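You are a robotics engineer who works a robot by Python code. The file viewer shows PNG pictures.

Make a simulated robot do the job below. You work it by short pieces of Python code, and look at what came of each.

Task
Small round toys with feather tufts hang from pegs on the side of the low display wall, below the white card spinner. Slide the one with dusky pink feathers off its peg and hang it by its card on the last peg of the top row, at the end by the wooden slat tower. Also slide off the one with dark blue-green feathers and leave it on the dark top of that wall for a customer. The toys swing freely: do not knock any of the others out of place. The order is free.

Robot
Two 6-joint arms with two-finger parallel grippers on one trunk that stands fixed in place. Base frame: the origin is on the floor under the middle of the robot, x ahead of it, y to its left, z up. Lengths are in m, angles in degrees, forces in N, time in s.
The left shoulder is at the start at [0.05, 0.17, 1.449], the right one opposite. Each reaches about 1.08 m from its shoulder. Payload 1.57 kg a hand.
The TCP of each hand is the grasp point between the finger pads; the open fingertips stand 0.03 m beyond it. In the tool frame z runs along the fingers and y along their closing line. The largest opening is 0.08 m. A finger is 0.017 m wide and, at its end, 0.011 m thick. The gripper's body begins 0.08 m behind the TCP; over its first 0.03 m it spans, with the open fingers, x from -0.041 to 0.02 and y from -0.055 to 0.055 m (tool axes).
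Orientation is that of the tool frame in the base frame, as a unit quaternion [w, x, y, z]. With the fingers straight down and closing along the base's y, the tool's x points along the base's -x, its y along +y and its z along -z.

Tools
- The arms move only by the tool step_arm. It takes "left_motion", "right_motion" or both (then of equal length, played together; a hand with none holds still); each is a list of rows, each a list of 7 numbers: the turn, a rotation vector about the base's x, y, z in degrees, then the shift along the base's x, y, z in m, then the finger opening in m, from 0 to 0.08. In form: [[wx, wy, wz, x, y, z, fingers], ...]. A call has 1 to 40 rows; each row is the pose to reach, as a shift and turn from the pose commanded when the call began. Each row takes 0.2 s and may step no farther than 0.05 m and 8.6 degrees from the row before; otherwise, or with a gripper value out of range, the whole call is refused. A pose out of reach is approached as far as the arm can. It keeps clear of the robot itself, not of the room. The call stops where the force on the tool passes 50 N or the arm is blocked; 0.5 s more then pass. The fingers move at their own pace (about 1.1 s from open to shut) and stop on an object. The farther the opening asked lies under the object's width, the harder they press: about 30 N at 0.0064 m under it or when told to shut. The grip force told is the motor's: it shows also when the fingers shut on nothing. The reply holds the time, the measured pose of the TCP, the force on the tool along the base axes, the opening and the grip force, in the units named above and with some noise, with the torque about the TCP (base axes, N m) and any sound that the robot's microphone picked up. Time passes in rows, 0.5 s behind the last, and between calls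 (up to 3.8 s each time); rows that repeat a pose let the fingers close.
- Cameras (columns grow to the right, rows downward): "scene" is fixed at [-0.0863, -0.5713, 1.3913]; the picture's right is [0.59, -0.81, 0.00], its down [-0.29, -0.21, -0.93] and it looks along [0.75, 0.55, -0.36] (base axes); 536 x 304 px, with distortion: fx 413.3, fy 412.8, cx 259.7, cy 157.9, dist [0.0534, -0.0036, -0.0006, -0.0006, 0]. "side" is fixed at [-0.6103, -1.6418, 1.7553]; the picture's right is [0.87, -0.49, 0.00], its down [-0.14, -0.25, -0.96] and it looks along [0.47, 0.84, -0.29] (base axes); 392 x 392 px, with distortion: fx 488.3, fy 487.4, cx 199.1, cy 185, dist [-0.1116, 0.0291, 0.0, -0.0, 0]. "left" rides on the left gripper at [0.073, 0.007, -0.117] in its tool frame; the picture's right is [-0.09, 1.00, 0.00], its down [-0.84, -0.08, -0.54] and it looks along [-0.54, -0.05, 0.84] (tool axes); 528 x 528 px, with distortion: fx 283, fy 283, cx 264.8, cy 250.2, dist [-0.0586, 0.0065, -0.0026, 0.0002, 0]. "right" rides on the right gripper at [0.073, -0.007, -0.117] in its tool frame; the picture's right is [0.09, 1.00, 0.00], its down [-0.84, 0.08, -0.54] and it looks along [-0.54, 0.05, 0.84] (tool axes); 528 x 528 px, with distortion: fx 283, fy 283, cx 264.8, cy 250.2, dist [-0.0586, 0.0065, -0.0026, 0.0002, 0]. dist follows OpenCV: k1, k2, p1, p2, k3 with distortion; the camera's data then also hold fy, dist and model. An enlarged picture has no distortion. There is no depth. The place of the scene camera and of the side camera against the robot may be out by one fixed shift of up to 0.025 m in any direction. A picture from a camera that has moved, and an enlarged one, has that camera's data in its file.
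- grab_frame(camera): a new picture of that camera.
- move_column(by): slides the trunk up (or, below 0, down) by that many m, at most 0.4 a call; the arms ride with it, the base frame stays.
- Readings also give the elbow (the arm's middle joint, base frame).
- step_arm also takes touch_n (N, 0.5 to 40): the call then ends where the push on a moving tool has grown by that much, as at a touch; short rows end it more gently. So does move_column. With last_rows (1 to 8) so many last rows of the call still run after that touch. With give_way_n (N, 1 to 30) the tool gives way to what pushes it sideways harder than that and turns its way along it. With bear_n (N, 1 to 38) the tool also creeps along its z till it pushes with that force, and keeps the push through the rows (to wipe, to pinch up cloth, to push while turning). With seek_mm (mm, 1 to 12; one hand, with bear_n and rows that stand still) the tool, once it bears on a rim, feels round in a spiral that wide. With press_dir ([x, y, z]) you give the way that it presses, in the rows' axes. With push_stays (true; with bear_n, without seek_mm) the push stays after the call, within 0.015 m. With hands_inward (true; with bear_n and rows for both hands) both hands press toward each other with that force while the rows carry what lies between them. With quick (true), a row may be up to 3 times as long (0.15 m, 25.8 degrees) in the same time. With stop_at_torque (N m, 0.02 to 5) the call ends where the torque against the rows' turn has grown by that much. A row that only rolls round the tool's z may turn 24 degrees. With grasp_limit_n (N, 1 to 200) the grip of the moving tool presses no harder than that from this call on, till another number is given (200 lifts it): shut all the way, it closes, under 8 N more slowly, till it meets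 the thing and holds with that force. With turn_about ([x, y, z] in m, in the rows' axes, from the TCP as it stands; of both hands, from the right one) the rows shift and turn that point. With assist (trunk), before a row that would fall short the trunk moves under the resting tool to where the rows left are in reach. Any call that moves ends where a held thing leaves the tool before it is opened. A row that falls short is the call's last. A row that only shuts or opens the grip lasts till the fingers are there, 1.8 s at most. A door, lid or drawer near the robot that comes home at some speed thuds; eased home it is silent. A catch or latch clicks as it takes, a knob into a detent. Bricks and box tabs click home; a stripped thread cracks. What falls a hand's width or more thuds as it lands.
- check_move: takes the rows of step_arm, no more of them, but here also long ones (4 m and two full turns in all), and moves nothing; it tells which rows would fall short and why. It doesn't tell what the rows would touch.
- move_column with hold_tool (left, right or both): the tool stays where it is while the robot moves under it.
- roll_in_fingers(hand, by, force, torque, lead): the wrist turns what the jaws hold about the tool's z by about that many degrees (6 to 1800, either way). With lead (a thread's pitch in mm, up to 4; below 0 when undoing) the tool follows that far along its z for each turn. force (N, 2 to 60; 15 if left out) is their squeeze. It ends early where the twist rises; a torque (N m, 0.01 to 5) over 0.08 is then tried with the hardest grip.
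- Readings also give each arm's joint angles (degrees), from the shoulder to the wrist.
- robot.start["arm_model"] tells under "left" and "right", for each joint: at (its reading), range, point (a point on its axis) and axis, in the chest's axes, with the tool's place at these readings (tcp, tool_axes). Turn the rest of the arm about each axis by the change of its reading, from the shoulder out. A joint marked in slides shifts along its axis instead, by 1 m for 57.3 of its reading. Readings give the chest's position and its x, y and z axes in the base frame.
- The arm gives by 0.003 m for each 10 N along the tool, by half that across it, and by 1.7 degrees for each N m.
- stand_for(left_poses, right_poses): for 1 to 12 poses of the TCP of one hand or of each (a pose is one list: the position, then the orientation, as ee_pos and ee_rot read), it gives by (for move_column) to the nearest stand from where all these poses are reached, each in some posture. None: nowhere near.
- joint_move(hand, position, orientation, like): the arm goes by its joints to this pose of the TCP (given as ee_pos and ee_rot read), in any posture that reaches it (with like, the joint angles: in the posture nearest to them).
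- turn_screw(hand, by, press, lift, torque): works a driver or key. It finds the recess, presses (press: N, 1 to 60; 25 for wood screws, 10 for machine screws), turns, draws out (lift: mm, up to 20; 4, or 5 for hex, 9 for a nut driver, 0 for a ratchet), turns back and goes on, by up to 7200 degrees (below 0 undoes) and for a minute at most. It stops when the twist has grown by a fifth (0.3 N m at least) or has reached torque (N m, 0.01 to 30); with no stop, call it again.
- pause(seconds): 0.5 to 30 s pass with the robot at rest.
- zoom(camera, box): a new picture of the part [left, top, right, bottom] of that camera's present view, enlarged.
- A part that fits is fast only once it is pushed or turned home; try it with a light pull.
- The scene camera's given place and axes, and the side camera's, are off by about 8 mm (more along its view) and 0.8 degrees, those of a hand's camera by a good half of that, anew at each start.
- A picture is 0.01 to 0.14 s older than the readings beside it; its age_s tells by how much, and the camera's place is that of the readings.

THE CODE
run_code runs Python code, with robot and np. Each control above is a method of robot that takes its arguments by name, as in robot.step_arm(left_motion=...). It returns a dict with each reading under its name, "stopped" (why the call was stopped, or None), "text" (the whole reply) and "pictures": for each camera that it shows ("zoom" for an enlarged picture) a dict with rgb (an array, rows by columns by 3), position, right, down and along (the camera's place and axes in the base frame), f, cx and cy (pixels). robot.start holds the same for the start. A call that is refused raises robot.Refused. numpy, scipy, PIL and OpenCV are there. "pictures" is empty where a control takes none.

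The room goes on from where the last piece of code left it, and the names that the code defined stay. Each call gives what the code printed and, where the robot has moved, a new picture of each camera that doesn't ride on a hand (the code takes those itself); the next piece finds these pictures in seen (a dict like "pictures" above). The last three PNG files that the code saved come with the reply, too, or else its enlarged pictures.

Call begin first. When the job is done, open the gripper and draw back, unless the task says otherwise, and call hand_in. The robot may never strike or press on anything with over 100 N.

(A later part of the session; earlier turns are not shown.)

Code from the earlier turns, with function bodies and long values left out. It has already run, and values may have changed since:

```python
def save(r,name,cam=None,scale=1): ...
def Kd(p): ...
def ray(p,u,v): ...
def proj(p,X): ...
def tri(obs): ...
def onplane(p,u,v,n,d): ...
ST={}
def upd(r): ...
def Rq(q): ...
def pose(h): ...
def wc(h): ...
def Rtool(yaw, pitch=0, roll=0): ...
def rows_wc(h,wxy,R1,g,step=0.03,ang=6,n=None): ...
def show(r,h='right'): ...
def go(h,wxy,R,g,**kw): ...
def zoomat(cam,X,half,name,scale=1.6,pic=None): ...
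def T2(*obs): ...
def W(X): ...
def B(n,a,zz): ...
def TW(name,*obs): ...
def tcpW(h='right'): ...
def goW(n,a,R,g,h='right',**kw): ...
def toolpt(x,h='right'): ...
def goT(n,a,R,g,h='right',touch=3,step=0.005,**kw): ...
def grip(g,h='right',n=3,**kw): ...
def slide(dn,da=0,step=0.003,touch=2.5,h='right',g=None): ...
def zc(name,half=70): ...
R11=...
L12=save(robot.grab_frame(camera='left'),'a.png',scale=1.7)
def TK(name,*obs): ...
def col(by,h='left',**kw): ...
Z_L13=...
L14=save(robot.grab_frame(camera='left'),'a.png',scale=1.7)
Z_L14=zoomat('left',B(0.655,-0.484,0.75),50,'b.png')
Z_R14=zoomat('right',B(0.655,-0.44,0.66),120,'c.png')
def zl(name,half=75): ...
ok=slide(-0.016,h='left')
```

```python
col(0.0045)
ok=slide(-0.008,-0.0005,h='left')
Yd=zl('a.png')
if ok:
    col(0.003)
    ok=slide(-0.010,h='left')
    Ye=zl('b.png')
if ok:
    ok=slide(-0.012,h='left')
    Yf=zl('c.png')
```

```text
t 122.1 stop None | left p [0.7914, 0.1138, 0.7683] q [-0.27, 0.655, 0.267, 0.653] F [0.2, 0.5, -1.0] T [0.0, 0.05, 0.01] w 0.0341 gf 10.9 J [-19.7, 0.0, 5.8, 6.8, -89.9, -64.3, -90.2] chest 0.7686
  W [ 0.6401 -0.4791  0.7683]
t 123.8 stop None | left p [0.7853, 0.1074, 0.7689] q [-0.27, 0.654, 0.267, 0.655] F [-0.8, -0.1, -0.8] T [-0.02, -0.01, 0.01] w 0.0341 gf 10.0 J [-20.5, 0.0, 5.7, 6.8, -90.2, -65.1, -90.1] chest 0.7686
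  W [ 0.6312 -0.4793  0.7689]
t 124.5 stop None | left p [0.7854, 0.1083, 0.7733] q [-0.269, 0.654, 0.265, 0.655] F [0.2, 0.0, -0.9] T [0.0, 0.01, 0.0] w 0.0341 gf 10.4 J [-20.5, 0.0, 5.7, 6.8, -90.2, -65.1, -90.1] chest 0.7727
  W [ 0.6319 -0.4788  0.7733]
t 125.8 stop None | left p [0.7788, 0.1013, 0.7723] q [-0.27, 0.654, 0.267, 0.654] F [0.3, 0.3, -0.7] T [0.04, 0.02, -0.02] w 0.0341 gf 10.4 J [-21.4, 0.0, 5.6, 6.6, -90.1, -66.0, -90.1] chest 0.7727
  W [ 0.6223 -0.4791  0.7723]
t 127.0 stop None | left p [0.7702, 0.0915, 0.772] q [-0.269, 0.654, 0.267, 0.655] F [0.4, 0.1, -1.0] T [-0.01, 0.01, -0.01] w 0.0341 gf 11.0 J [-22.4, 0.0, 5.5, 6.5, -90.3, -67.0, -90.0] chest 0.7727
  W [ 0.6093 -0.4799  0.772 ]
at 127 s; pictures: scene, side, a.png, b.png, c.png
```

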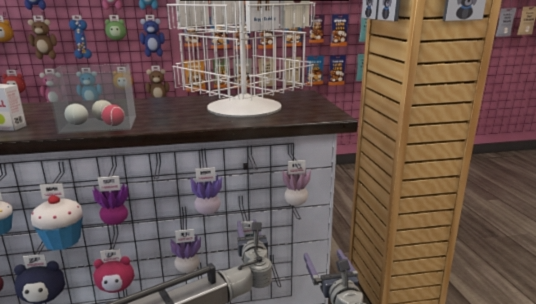

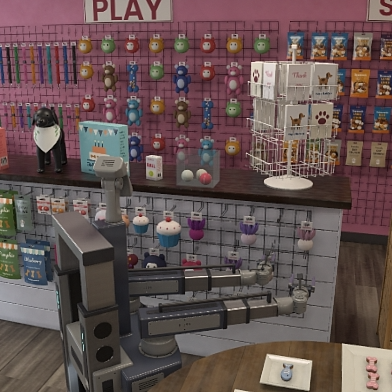

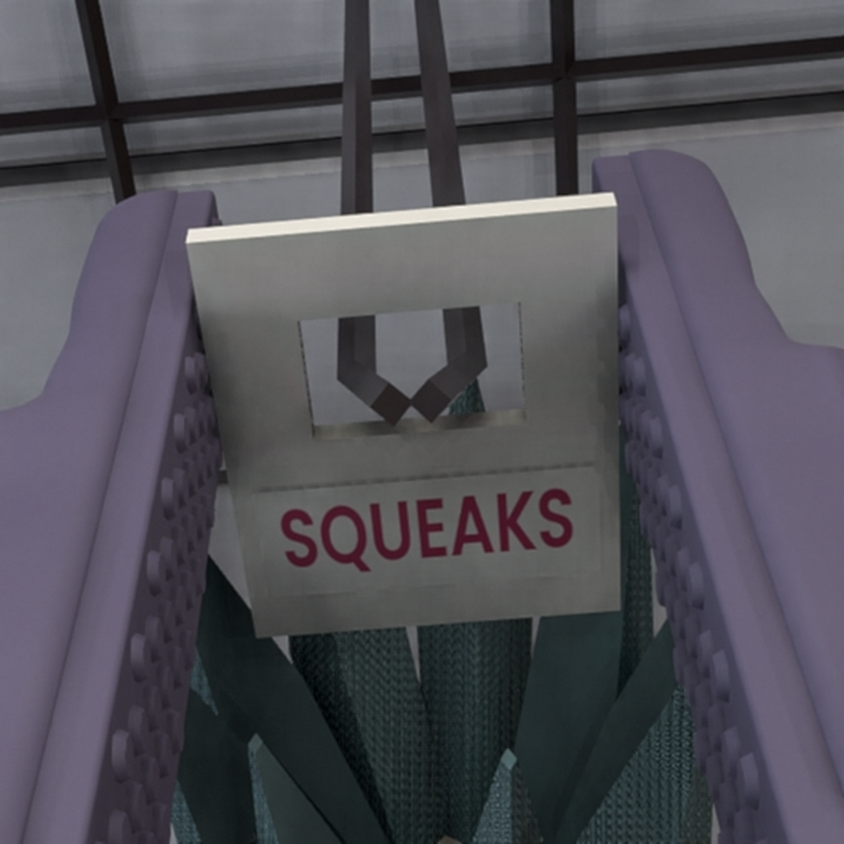

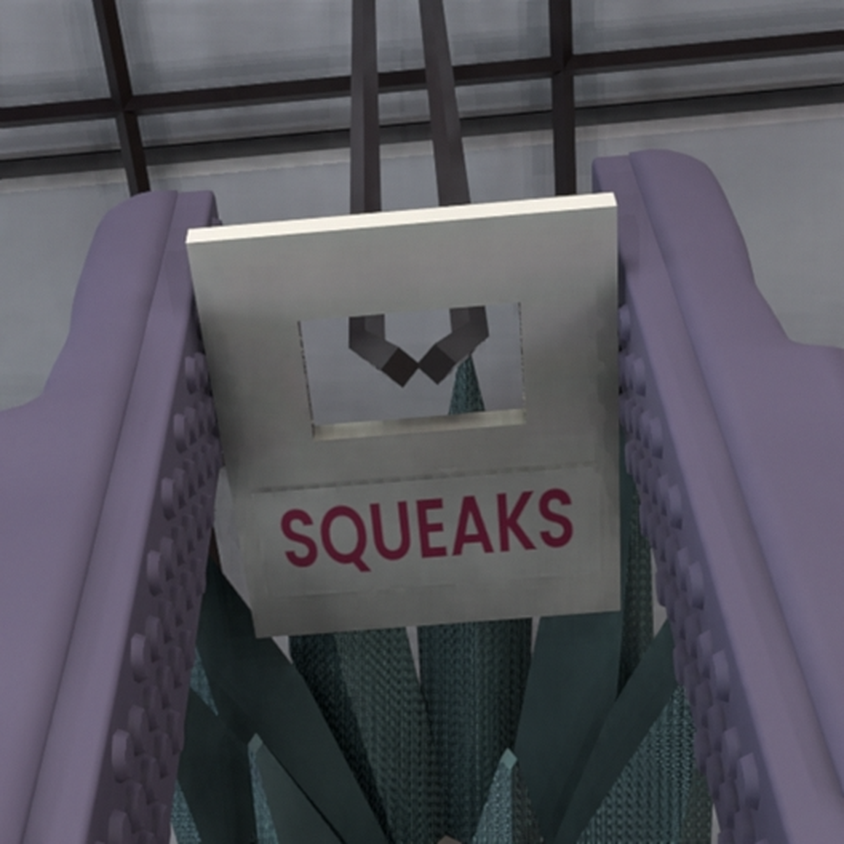

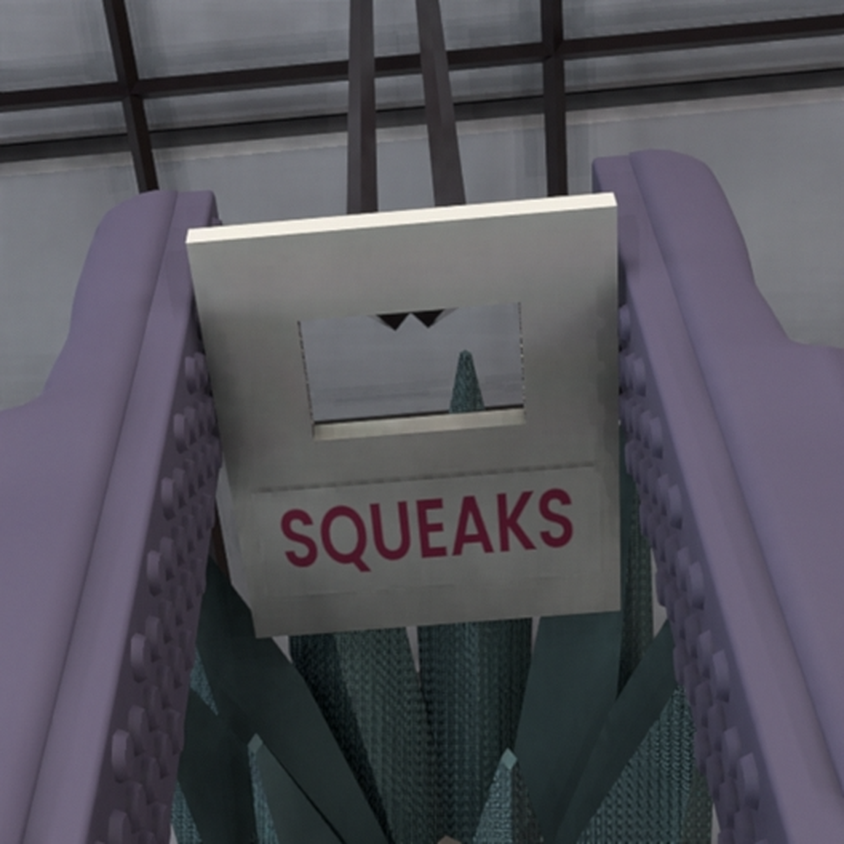

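```python
ok=slide(-0.07,h='left',step=0.005)
if ok and tcpW('left')[0]<0.55:
    r=robot.pause(seconds=3); show(r,'left')
    col(0.34); col(0.33)
    Yg=zl('a.png')
    R16=save(robot.grab_frame(camera='right'),'b.png',scale=1.7)
```

```text
t 130.8 stop None | left p [0.7205, 0.042, 0.7721] q [-0.27, 0.654, 0.267, 0.654] F [-0.2, -0.3, -0.6] T [-0.03, 0.0, 0.01] w 0.0341 gf 10.3 J [-28.8, 0.0, 4.8, 5.8, -90.1, -73.4, -90.1] chest 0.7727
  W [ 0.5392 -0.4798  0.7721]
t 133.8 stop None | left p [0.7205, 0.042, 0.7721] q [-0.269, 0.654, 0.266, 0.654] F [0.8, -0.1, 0.2] T [0.0, -0.02, 0.0] w 0.0341 gf 10.6 J [-28.8, 0.0, 4.8, 5.8, -90.1, -73.4, -90.1] chest 0.7727
t 138.1 stop None | left p [0.7203, 0.0416, 1.1111] q [-0.27, 0.654, 0.266, 0.655] F [-0.2, 0.3, -0.8] T [0.01, 0.0, -0.04] w 0.0341 gf 10.6 J [-28.8, 0.0, 4.8, 5.8, -90.2, -73.4, -90.1] chest 1.1112
  W [ 0.5387 -0.4799  1.1111]
t 142.1 stop None | left p [0.7207, 0.0408, 1.441] q [-0.269, 0.655, 0.267, 0.654] F [0.1, 0.4, -0.4] T [0.0, 0.02, 0.0] w 0.0341 gf 10.5 J [-28.8, 0.0, 4.8, 5.8, -90.0, -73.4, -90.2] chest 1.4419
  W [ 0.5385 -0.4808  1.441 ]
at 142 s; pictures: scene, side, a.png, b.png
```

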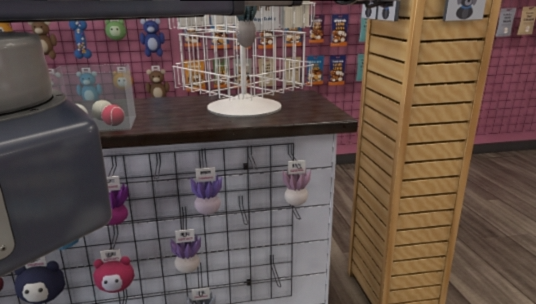

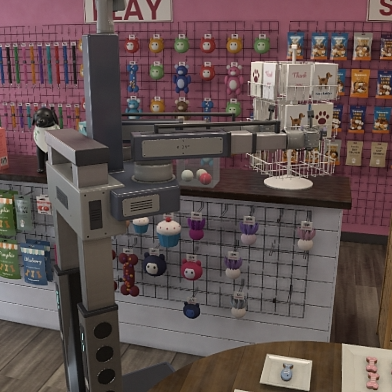

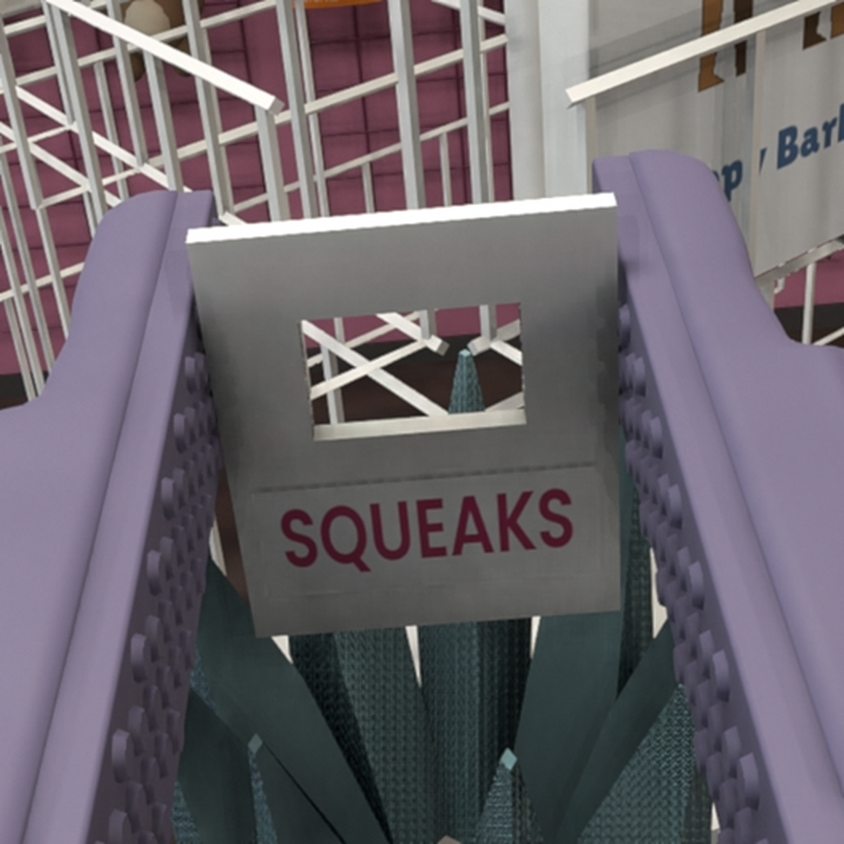

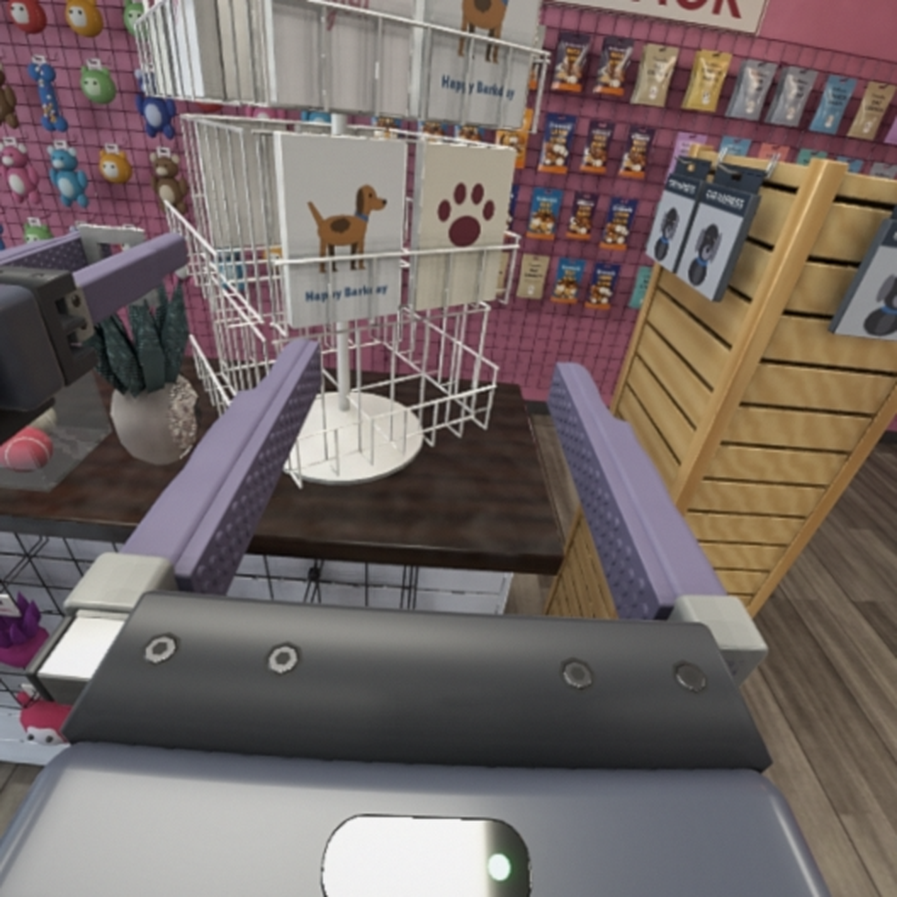

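```python
grip(0.0,'left',n=6,grasp_limit_n=16)
Yh=zl('a.png')
ok=go('left',B(0.45,-0.36,0)[:2],Rtool(45,-45),0.0,step=0.012,ang=2.5)
print(tcpW('left'))
r=robot.pause(seconds=1.5); show(r,'left')
Yi=zl('b.png')
R17=save(robot.grab_frame(camera='right'),'c.png',scale=1.7)
```

```text
t 143.4 stop None | left p [0.721, 0.0409, 1.4409] q [-0.268, 0.653, 0.268, 0.655] F [-0.2, 0.3, -0.5] T [0.02, 0.0, -0.01] w 0.0325 gf 14.3 J [-28.7, 0.0, 4.8, 5.8, -90.2, -73.3, -89.7] chest 1.4414
t 149.8 stop None | left p [0.6842, 0.1745, 1.2871] q [-0.149, 0.854, 0.353, 0.351] F [-0.3, 0.5, -1.8] T [0.0, 0.0, 0.0] w 0.0322 gf 14.3 J [-11.5, 0.0, 3.4, 4.3, -39.9, -67.3, -115.3] chest 1.4423
[ 0.6072 -0.3604  1.2871]
t 151.3 stop None | left p [0.684, 0.174, 1.287] q [-0.15, 0.854, 0.353, 0.351] F [0.0, -0.3, -0.6] T [-0.02, -0.07, -0.02] w 0.0322 gf 13.9 J [-11.5, 0.0, 3.4, 4.3, -39.9, -67.4, -115.3] chest 1.4423
at 151 s; pictures: scene, side, a.png, b.png, c.png
```

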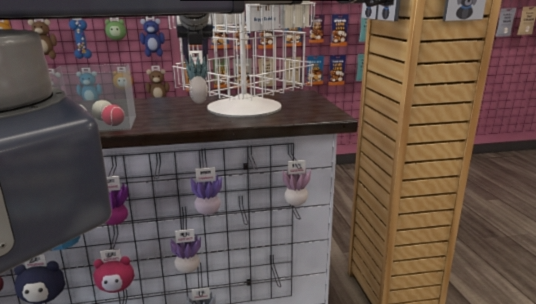

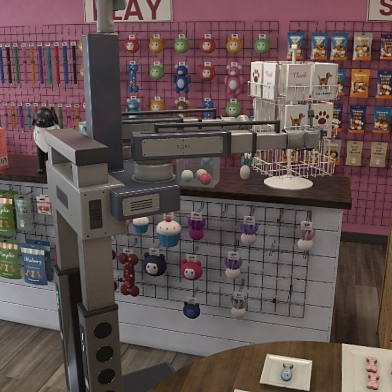

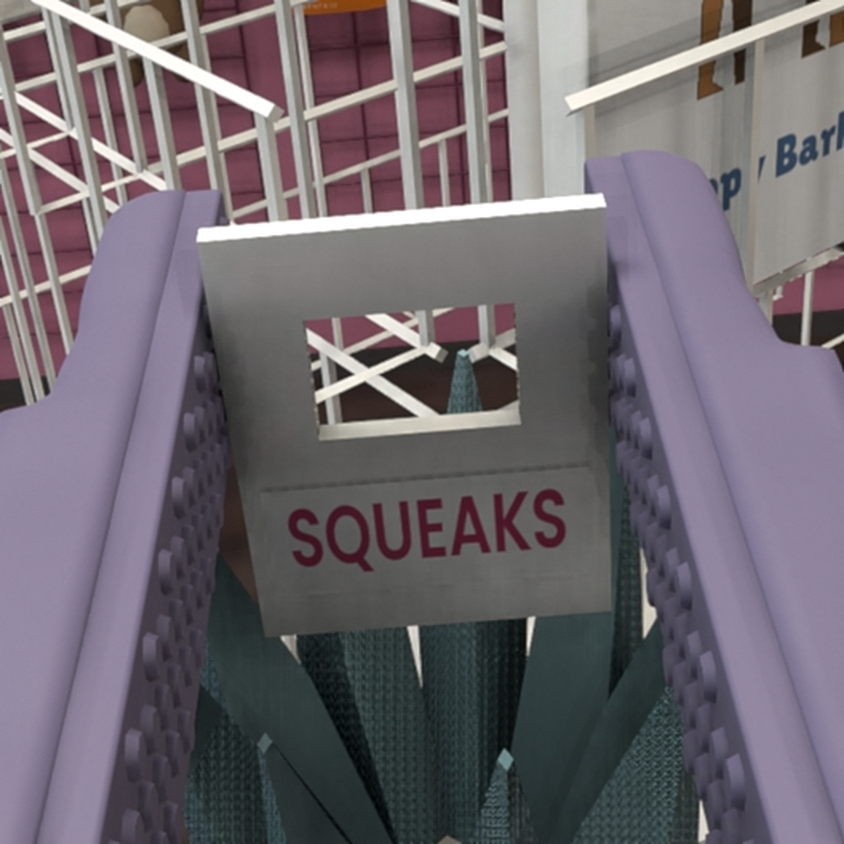

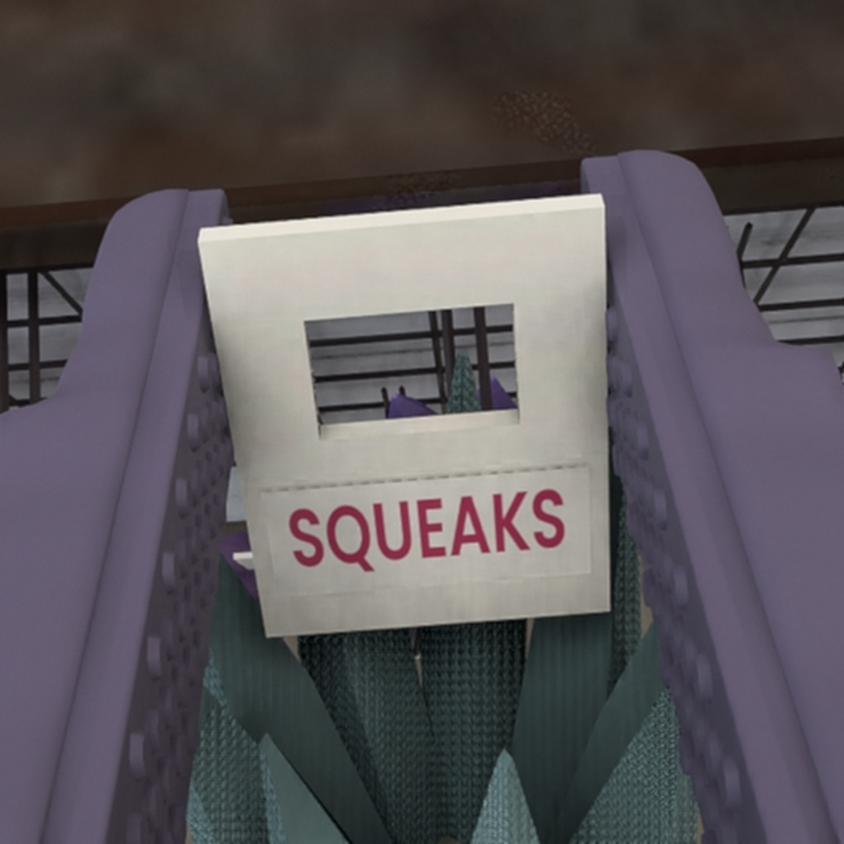

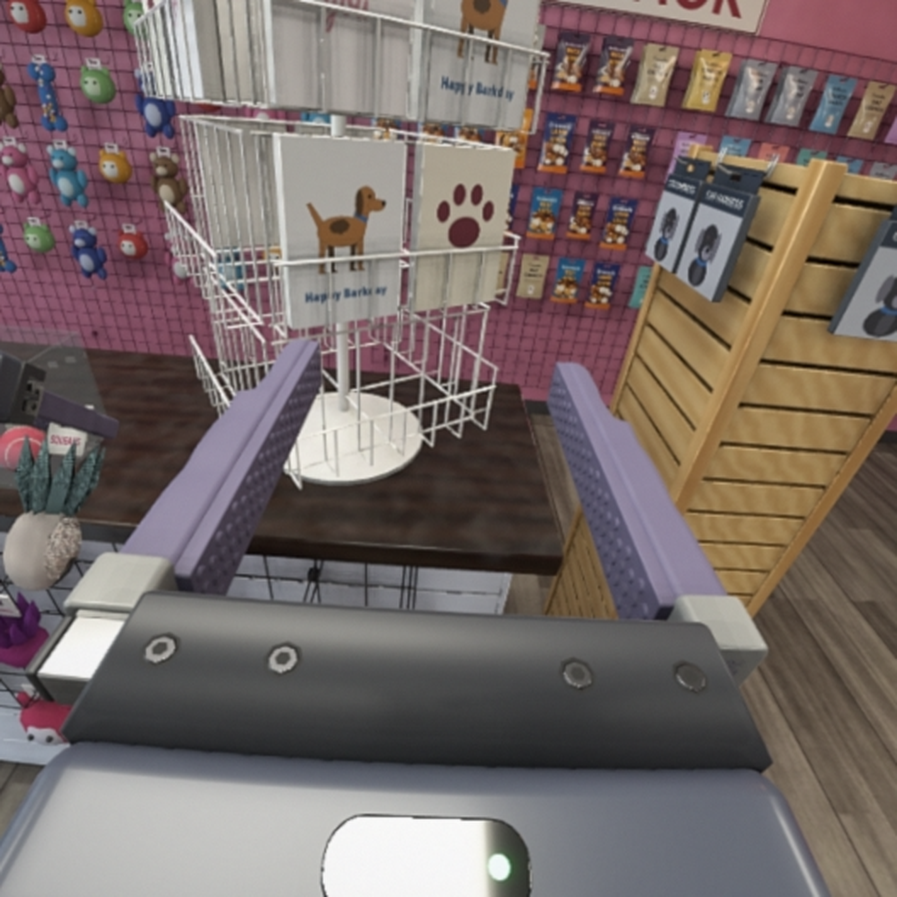

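```python
ok=go('left',B(0.58,-0.28,0)[:2],Rtool(45,-90),0.0,step=0.012,ang=2.5)
print(tcpW('left'))
Yj=zl('a.png')
if ok:
    ok=go('left',B(0.58,-0.28,0)[:2],Rtool(135,-90),0.0,step=0.1,ang=4)
if ok:
    ok=go('left',B(0.58,-0.28,0)[:2],Rtool(225,-90),0.0,step=0.1,ang=4)
print(ok,tcpW('left'))
L18=save(robot.grab_frame(camera='left'),'b.png',scale=1.7)
R18=save(robot.grab_frame(camera='right'),'c.png',scale=1.7)
```

```text
t 157.3 stop None | left p [0.606, 0.2132, 1.2226] q [0.004, 0.924, 0.382, 0.001] F [0.0, 0.8, -0.5] T [0.03, -0.02, -0.03] w 0.0322 gf 14.3 J [4.6, 0.0, 4.0, 5.0, 0.4, -89.8, -139.7] chest 1.4423
[ 0.5793 -0.2778  1.2226]
t 162.3 stop None | left p [0.6092, 0.212, 1.2216] q [-0.003, 0.381, 0.924, -0.001] F [0.0, 0.3, -0.7] T [0.05, 0.07, 0.0] w 0.0322 gf 13.4 J [4.3, 0.0, 4.2, 5.0, -0.1, -90.3, -49.1] chest 1.4423
t 167.2 stop None | left p [0.6087, 0.2122, 1.2216] q [0.0, -0.383, 0.924, 0.0] F [-0.1, 0.0, 0.8] T [-0.04, 0.05, -0.01] w 0.0322 gf 13.8 J [4.3, 0.0, 4.1, 5.0, 0.0, -89.9, 40.7] chest 1.4423
True [ 0.5805 -0.2804  1.2216]
at 167 s; pictures: scene, side, a.png, b.png, c.png
```

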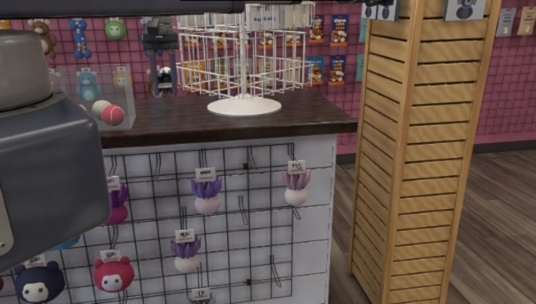

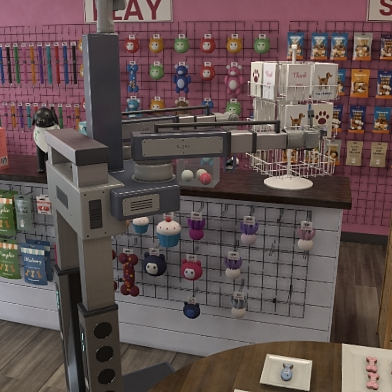

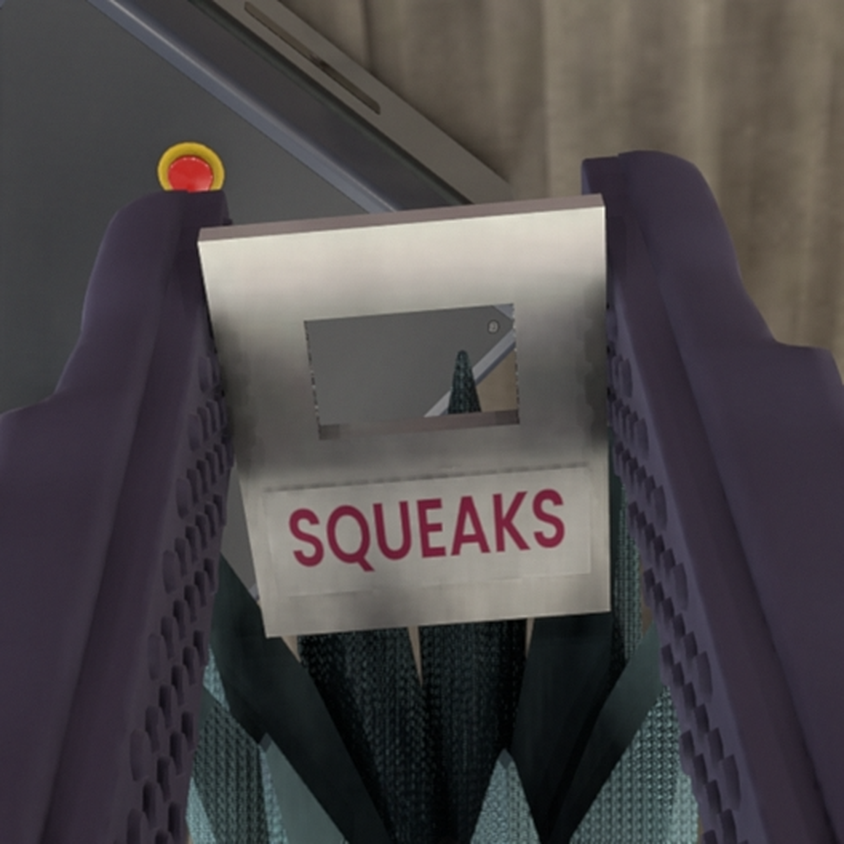

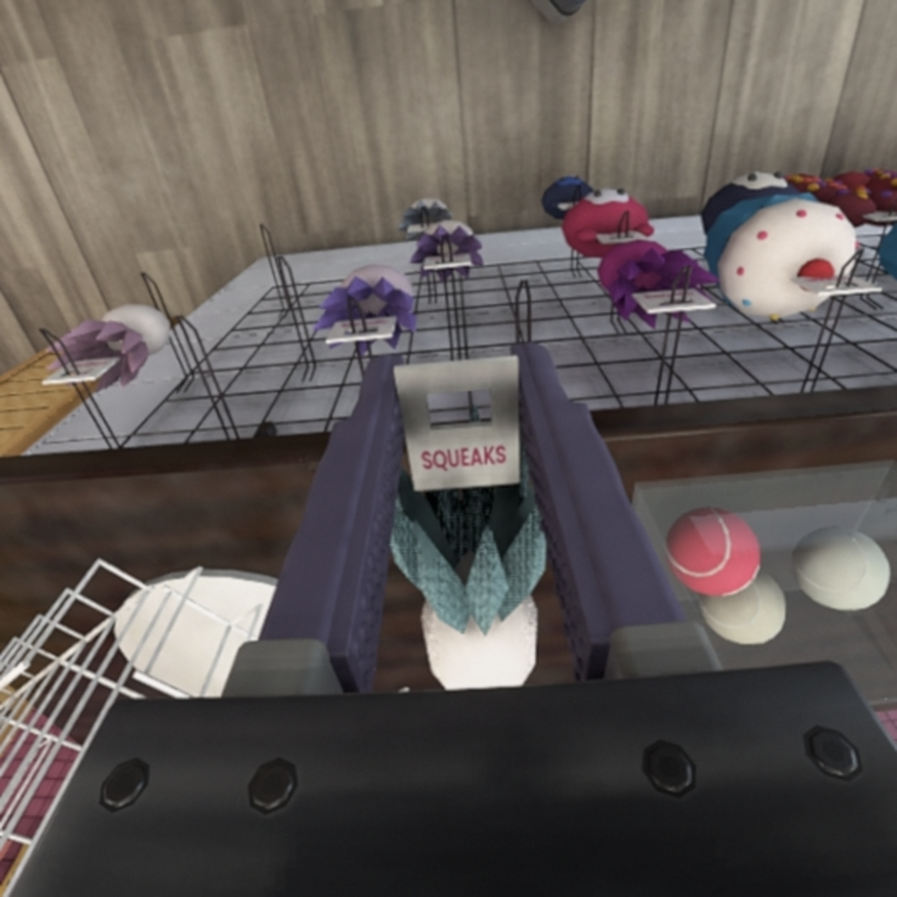

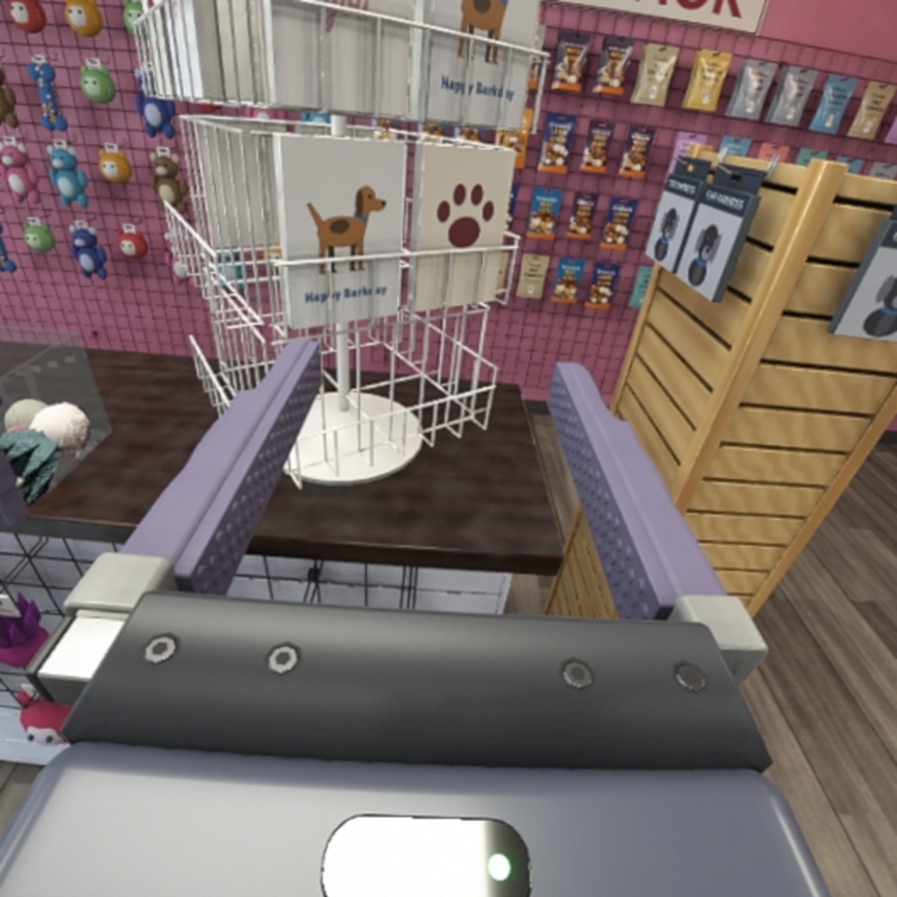

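```python
for nm,u,v in [('boxfr',635,483),('boxfl',890,463),('edge',300,447),('edge',700,420)]:
    print(nm,W(onplane(L18,u/1.7,v/1.7,[0,0,1],1.057)))
TK('box front top R',(L12,103,332),(R18,0,400))
TK('box back top',(L12,203,168),(R18,80,335))
TK('rail far',(L12,422,135),(R18,191,337))
TK('rail far upper',(R11,150,95),(R18,168,203))
TK('rack bottom near',(L12,766,455),(L18,100,562))
col(1.125-ST['left_ee_pos'][2])
ok=goT(0.70,-0.265,Rtool(225,-90),0.0,h='left',step=0.005)
L19=save(robot.grab_frame(camera='left'),'b.png',scale=1.7)
R19=save(robot.grab_frame(camera='right'),'c.png',scale=1.7)
```

```text
boxfr [ 0.7549 -0.1521  1.057 ]
boxfl [0.7564 0.0489 1.057 ]
edge [ 0.6981 -0.3982  1.057 ]
edge [ 0.7013 -0.1125  1.057 ]
box front top R [0.9305 0.0296 1.0879] [0.0083 0.0083]
box back top [ 0.9039 -0.1562  1.2259] [0.0064 0.0064]
rail far [ 0.9552 -0.2898  1.2108] [0.0044 0.0044]
rail far upper [ 0.9631 -0.2894  1.3917] [0.0001 0.0001]
rack bottom near [ 0.6733 -0.4289  1.1984] [0.0214 0.0214]
t 168.8 stop None | left p [0.6077, 0.2111, 1.125] q [0.001, -0.383, 0.924, -0.001] F [-0.8, -0.6, -1.5] T [0.0, 0.03, 0.01] w 0.0322 gf 14.2 J [4.3, 0.0, 4.2, 5.0, 0.0, -89.9, 40.6] chest 1.3447
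  W [ 0.579  -0.2804  1.125 ]
t 174.9 stop None | left p [0.6833, 0.3079, 1.1253] q [0.0, -0.383, 0.924, -0.001] F [-0.1, -1.0, -0.7] T [-0.06, 0.0, 0.0] w 0.0322 gf 14.6 J [12.3, 0.0, 6.7, 7.5, 0.0, -89.9, 32.6] chest 1.3446
  W [ 0.7009 -0.2654  1.1253]
at 175 s; pictures: scene, side, b.png, c.png
```

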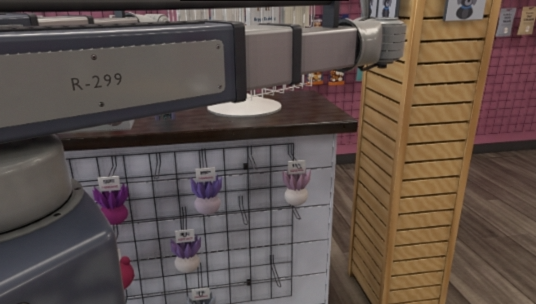

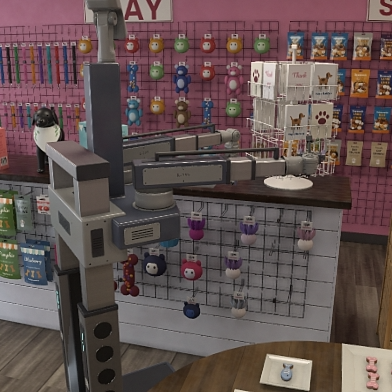

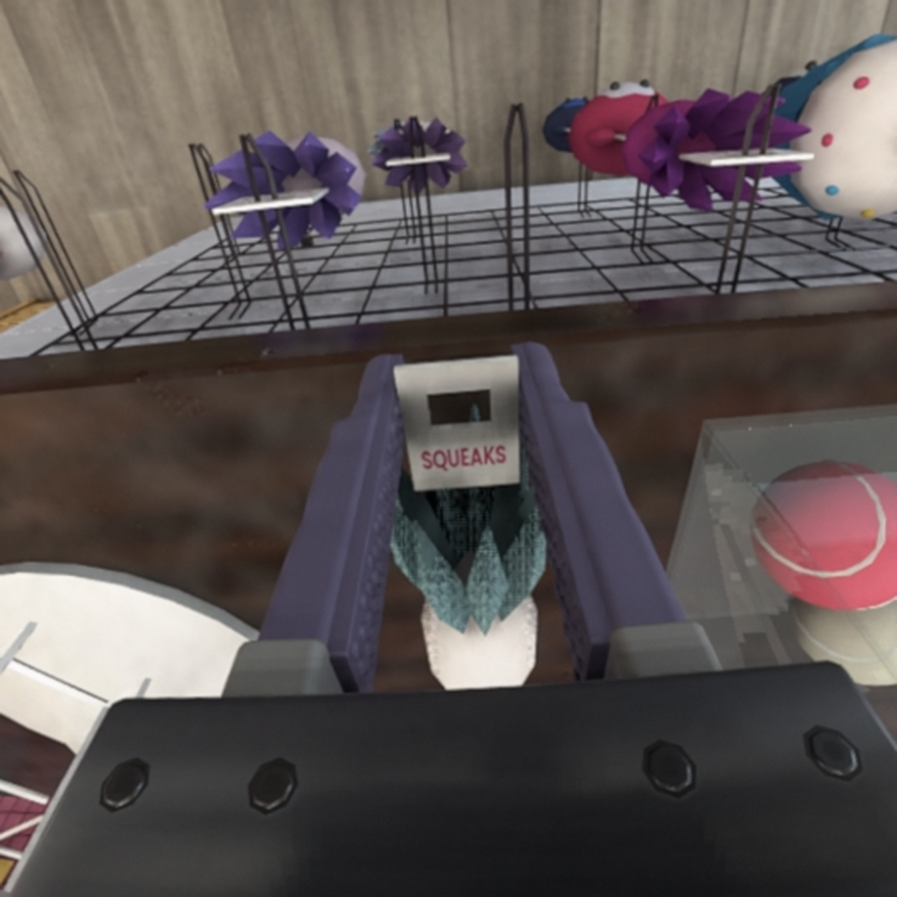

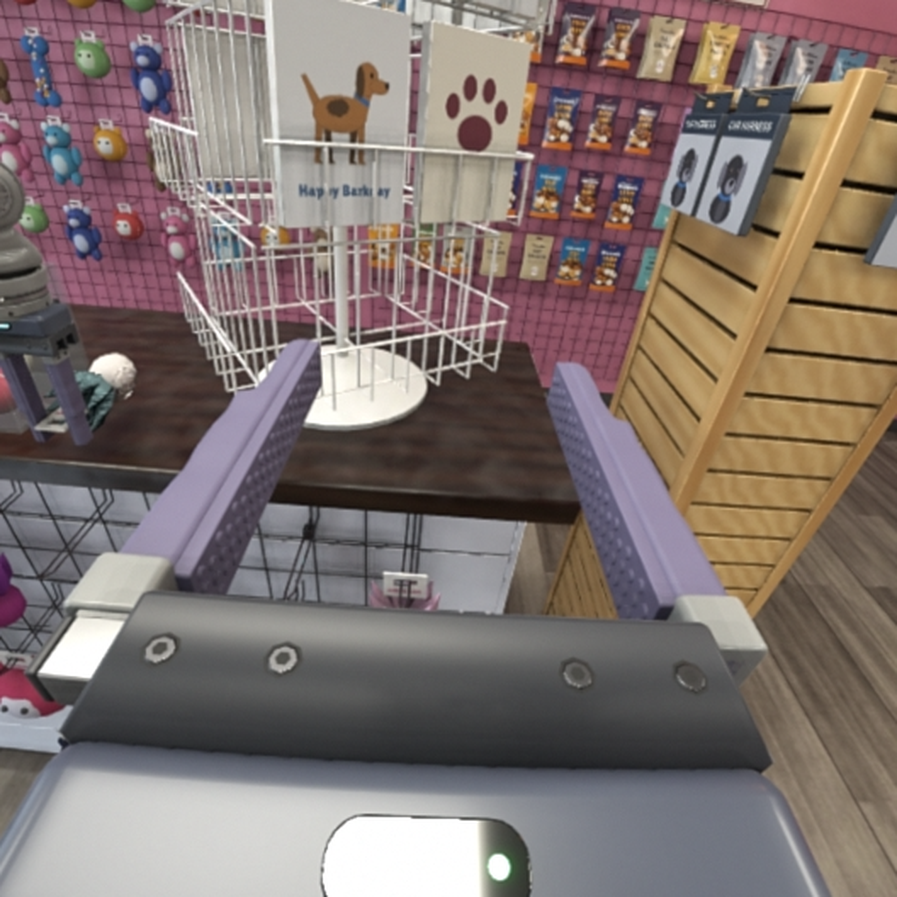

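```python
ok=goT(0.775,-0.263,Rtool(225,-90),0.0,h='left',step=0.005,touch=2.5)
if ok:
    col(1.102-ST['left_ee_pos'][2],touch_n=2)
    r=robot.pause(seconds=1); show(r,'left')
    Z20=zoomat('right',B(0.84,-0.263,1.09),60,'a.png')
    Yk=zl('b.png')
```

```text
t 178.3 stop None | left p [0.7338, 0.3617, 1.1254] q [0.0, -0.383, 0.924, -0.001] F [0.8, -0.3, -0.6] T [-0.03, 0.02, 0.01] w 0.0322 gf 14.0 J [15.7, 0.0, 8.5, 9.2, 0.1, -89.9, 29.3] chest 1.3446
  W [ 0.7746 -0.2631  1.1254]
t 180.5 stop None | left p [0.7337, 0.362, 1.1024] q [0.0, -0.383, 0.924, -0.001] F [0.7, 0.5, -0.5] T [-0.07, 0.03, -0.01] w 0.0322 gf 13.5 J [15.7, 0.0, 8.5, 9.2, 0.0, -89.9, 29.3] chest 1.3223
  W [ 0.7748 -0.2628  1.1024]
t 181.5 stop None | left p [0.7337, 0.3619, 1.1024] q [0.0, -0.383, 0.924, -0.001] F [-0.6, 0.2, -1.1] T [-0.02, 0.04, -0.01] w 0.0322 gf 14.3 J [15.7, 0.0, 8.5, 9.2, 0.0, -89.9, 29.3] chest 1.3223
at 182 s; pictures: scene, side, a.png, b.png
```

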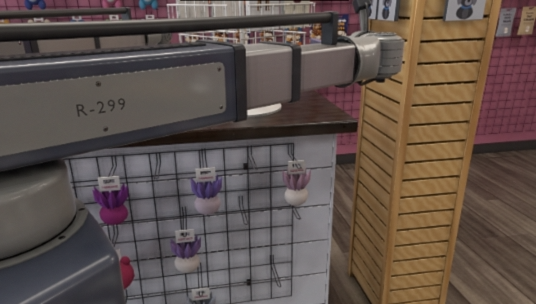

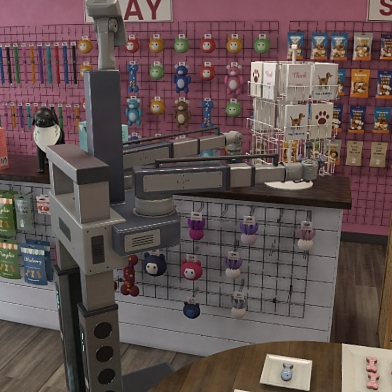

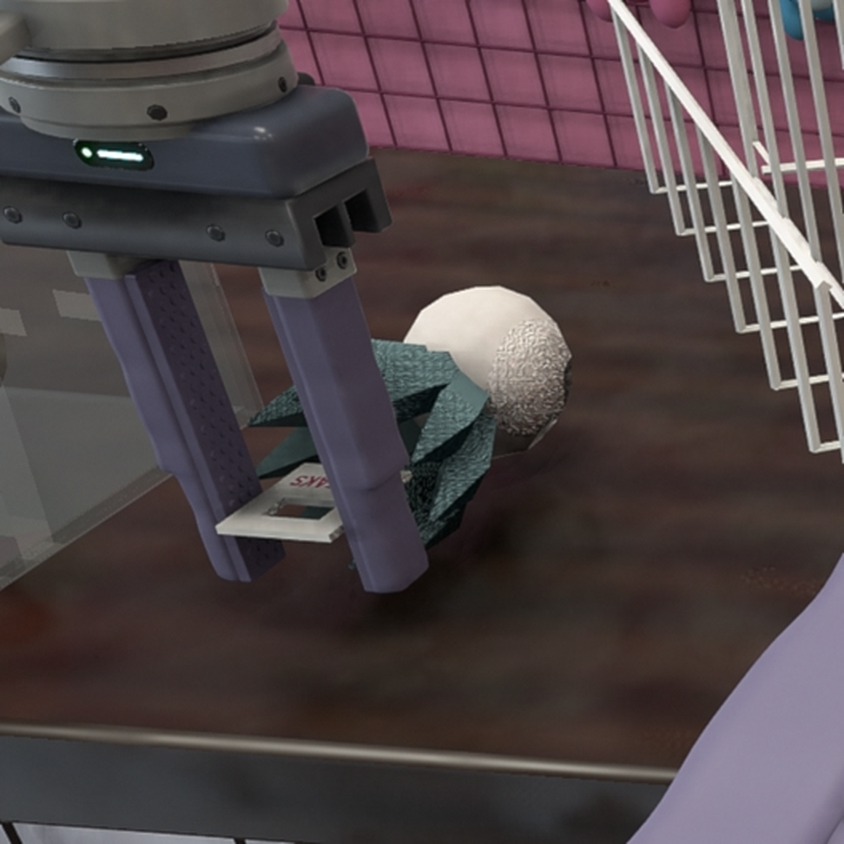

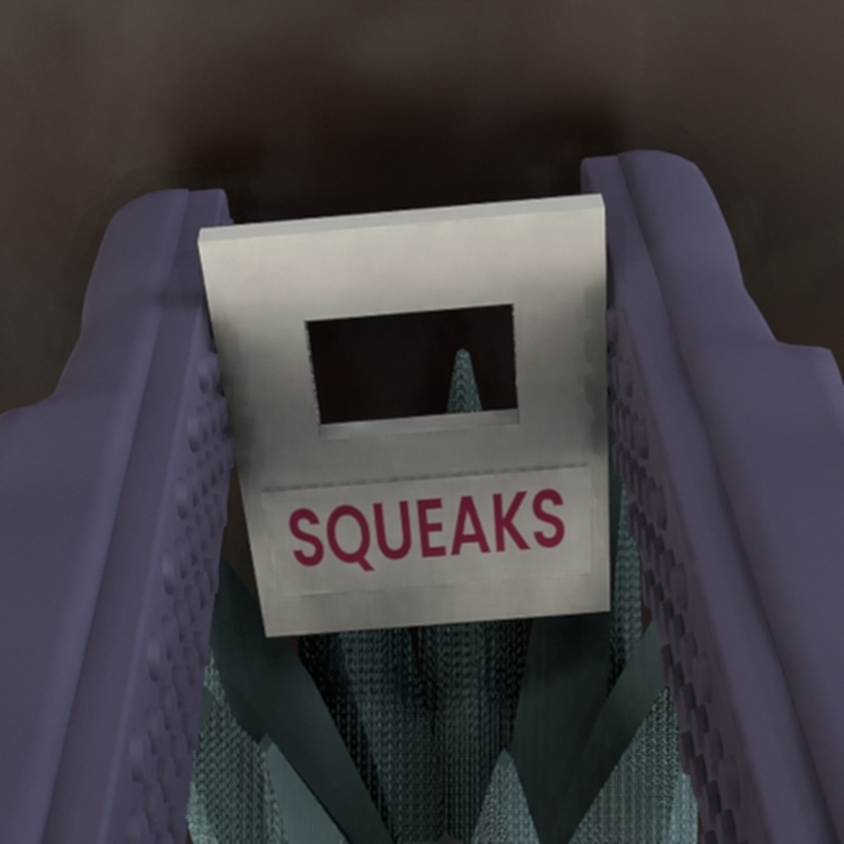

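```python
for i in range(6):
    ok=col(-0.003,touch_n=1.5)
    r=robot.pause(seconds=1); show(r,'left')
    if not ok or r['left_wrist_force'][2]>1.0 or ST['left_ee_pos'][2]<1.087: break
Z21=zoomat('right',B(0.84,-0.263,1.09),60,'a.png')
Yl=zl('b.png')
```

```text
t 182.2 stop None | left p [0.7348, 0.3608, 1.0993] q [0.0, -0.383, 0.924, -0.001] F [-0.6, 0.4, -0.4] T [-0.04, 0.02, -0.03] w 0.0322 gf 14.2 J [15.7, 0.0, 8.5, 9.2, 0.0, -89.9, 29.3] chest 1.3184
  W [ 0.7747 -0.2645  1.0993]
t 183.2 stop None | left p [0.7348, 0.3611, 1.0995] q [0.0, -0.383, 0.924, -0.001] F [0.4, -0.4, -0.8] T [-0.03, 0.08, -0.02] w 0.0322 gf 14.7 J [15.7, 0.0, 8.5, 9.2, 0.0, -89.9, 29.3] chest 1.3185
t 184.2 stop the force on the tool changed by as much as was asked; the commanded pose is now the measured one | left p [0.7349, 0.3618, 1.0967] q [0.0, -0.383, 0.924, 0.0] F [-0.2, 0.1, -0.6] T [-0.06, 0.01, 0.02] w 0.0322 gf 13.8 J [15.6, 0.0, 8.5, 9.3, 0.0, -89.9, 29.3] chest 1.3172
  >> stopped: the force on the tool changed by as much as was asked; the commanded pose is now the measured one
  W [ 0.7755 -0.2638  1.0967]
t 185.2 stop None | left p [0.7347, 0.3617, 1.0968] q [0.0, -0.383, 0.924, -0.001] F [-0.3, 0.8, 0.2] T [-0.02, 0.02, 0.01] w 0.0322 gf 14.1 J [15.6, 0.0, 8.5, 9.2, 0.0, -89.9, 29.3] chest 1.3172
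at 185 s; pictures: scene, side, a.png, b.png
```

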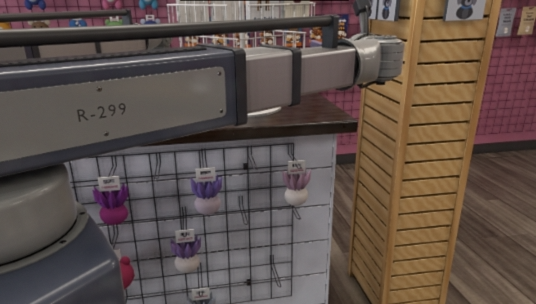

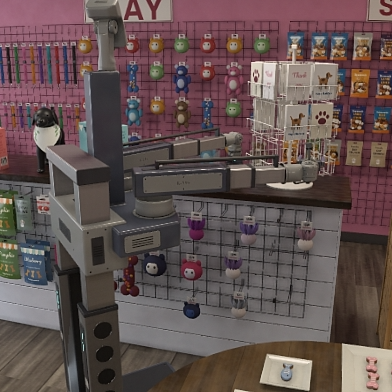

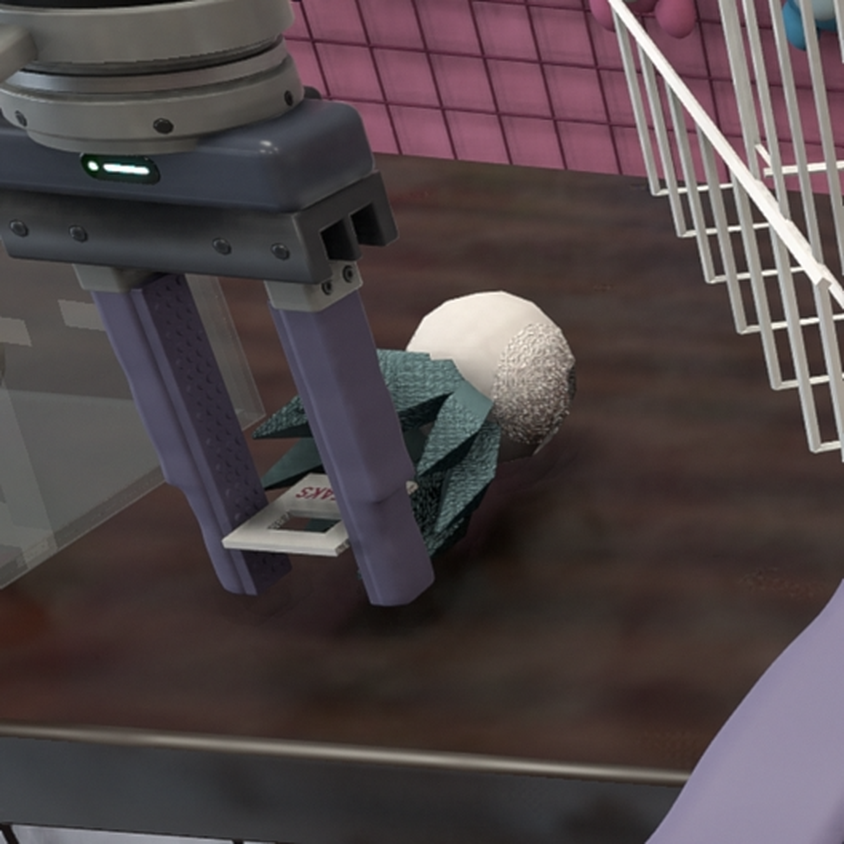

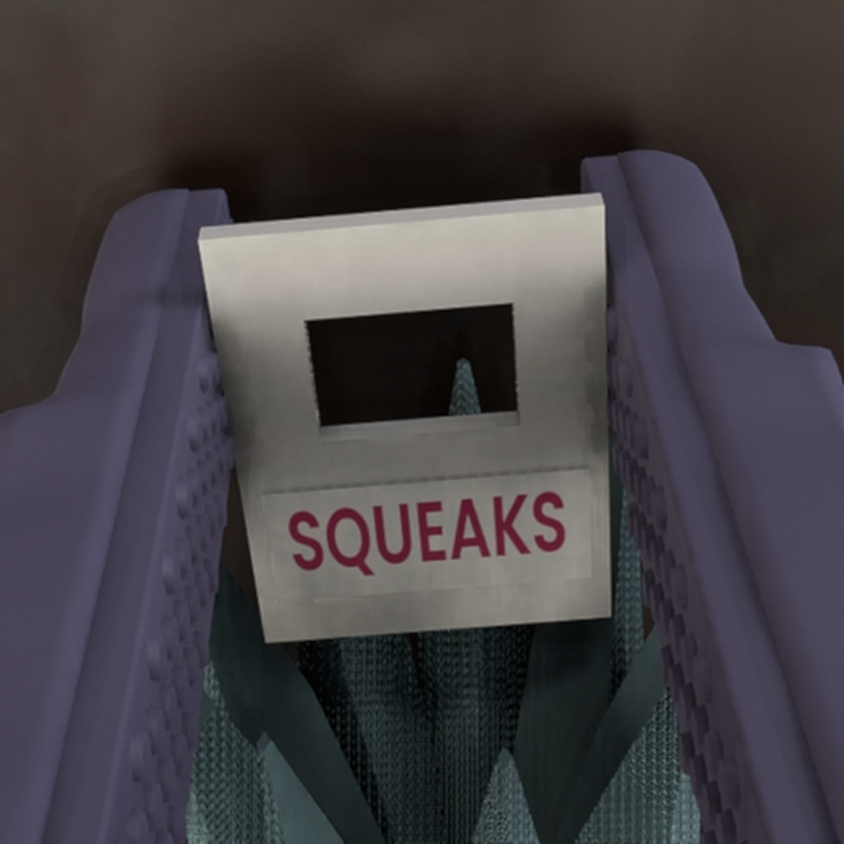

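```python
ok=col(-0.003,touch_n=3)
r=robot.pause(seconds=1); show(r,'left')
r=robot.step_arm(left_motion=[[0,0,0,0,0,0,g] for g in (0.037,0.041,0.045,0.049,0.053,0.057,0.061,0.065,0.070,0.070,0.070)]); show(r,'left')
r=robot.pause(seconds=2); show(r,'left')
Z22=zoomat('right',B(0.84,-0.263,1.09),60,'a.png')
L22=save(robot.grab_frame(camera='left'),'b.png',scale=1.7)
```

```text
t 186.3 stop the force on the tool changed by as much as was asked; the commanded pose is now the measured one | left p [0.7342, 0.3621, 1.0966] q [0.0, -0.383, 0.924, 0.0] F [-0.5, 0.1, 0.0] T [0.0, 0.06, 0.0] w 0.0322 gf 14.6 J [15.7, 0.0, 8.5, 9.2, 0.0, -89.9, 29.3] chest 1.3173
  >> stopped: the force on the tool changed by as much as was asked; the commanded pose is now the measured one
  W [ 0.7752 -0.2631  1.0966]
t 187.3 stop None | left p [0.7341, 0.3616, 1.097] q [0.0, -0.383, 0.924, -0.001] F [0.3, -0.3, -0.9] T [0.0, 0.02, 0.01] w 0.0322 gf 13.8 J [15.7, 0.0, 8.5, 9.2, 0.0, -89.9, 29.3] chest 1.3173
t 189.8 stop None | left p [0.7329, 0.3625, 1.0962] q [-0.002, -0.383, 0.924, 0.0] F [0.6, -0.1, -0.1] T [0.0, -0.01, -0.03] w 0.0701 gf 0.0 J [15.7, 0.0, 8.5, 9.3, 0.0, -90.1, 29.3] chest 1.3158
t 191.8 stop None | left p [0.7329, 0.3625, 1.0962] q [-0.002, -0.383, 0.924, 0.0] F [0.7, -0.6, -0.3] T [0.02, 0.01, -0.03] w 0.0701 gf 0.1 J [15.7, 0.0, 8.5, 9.3, 0.0, -90.1, 29.3] chest 1.3158
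at 192 s; pictures: scene, side, a.png, b.png
```

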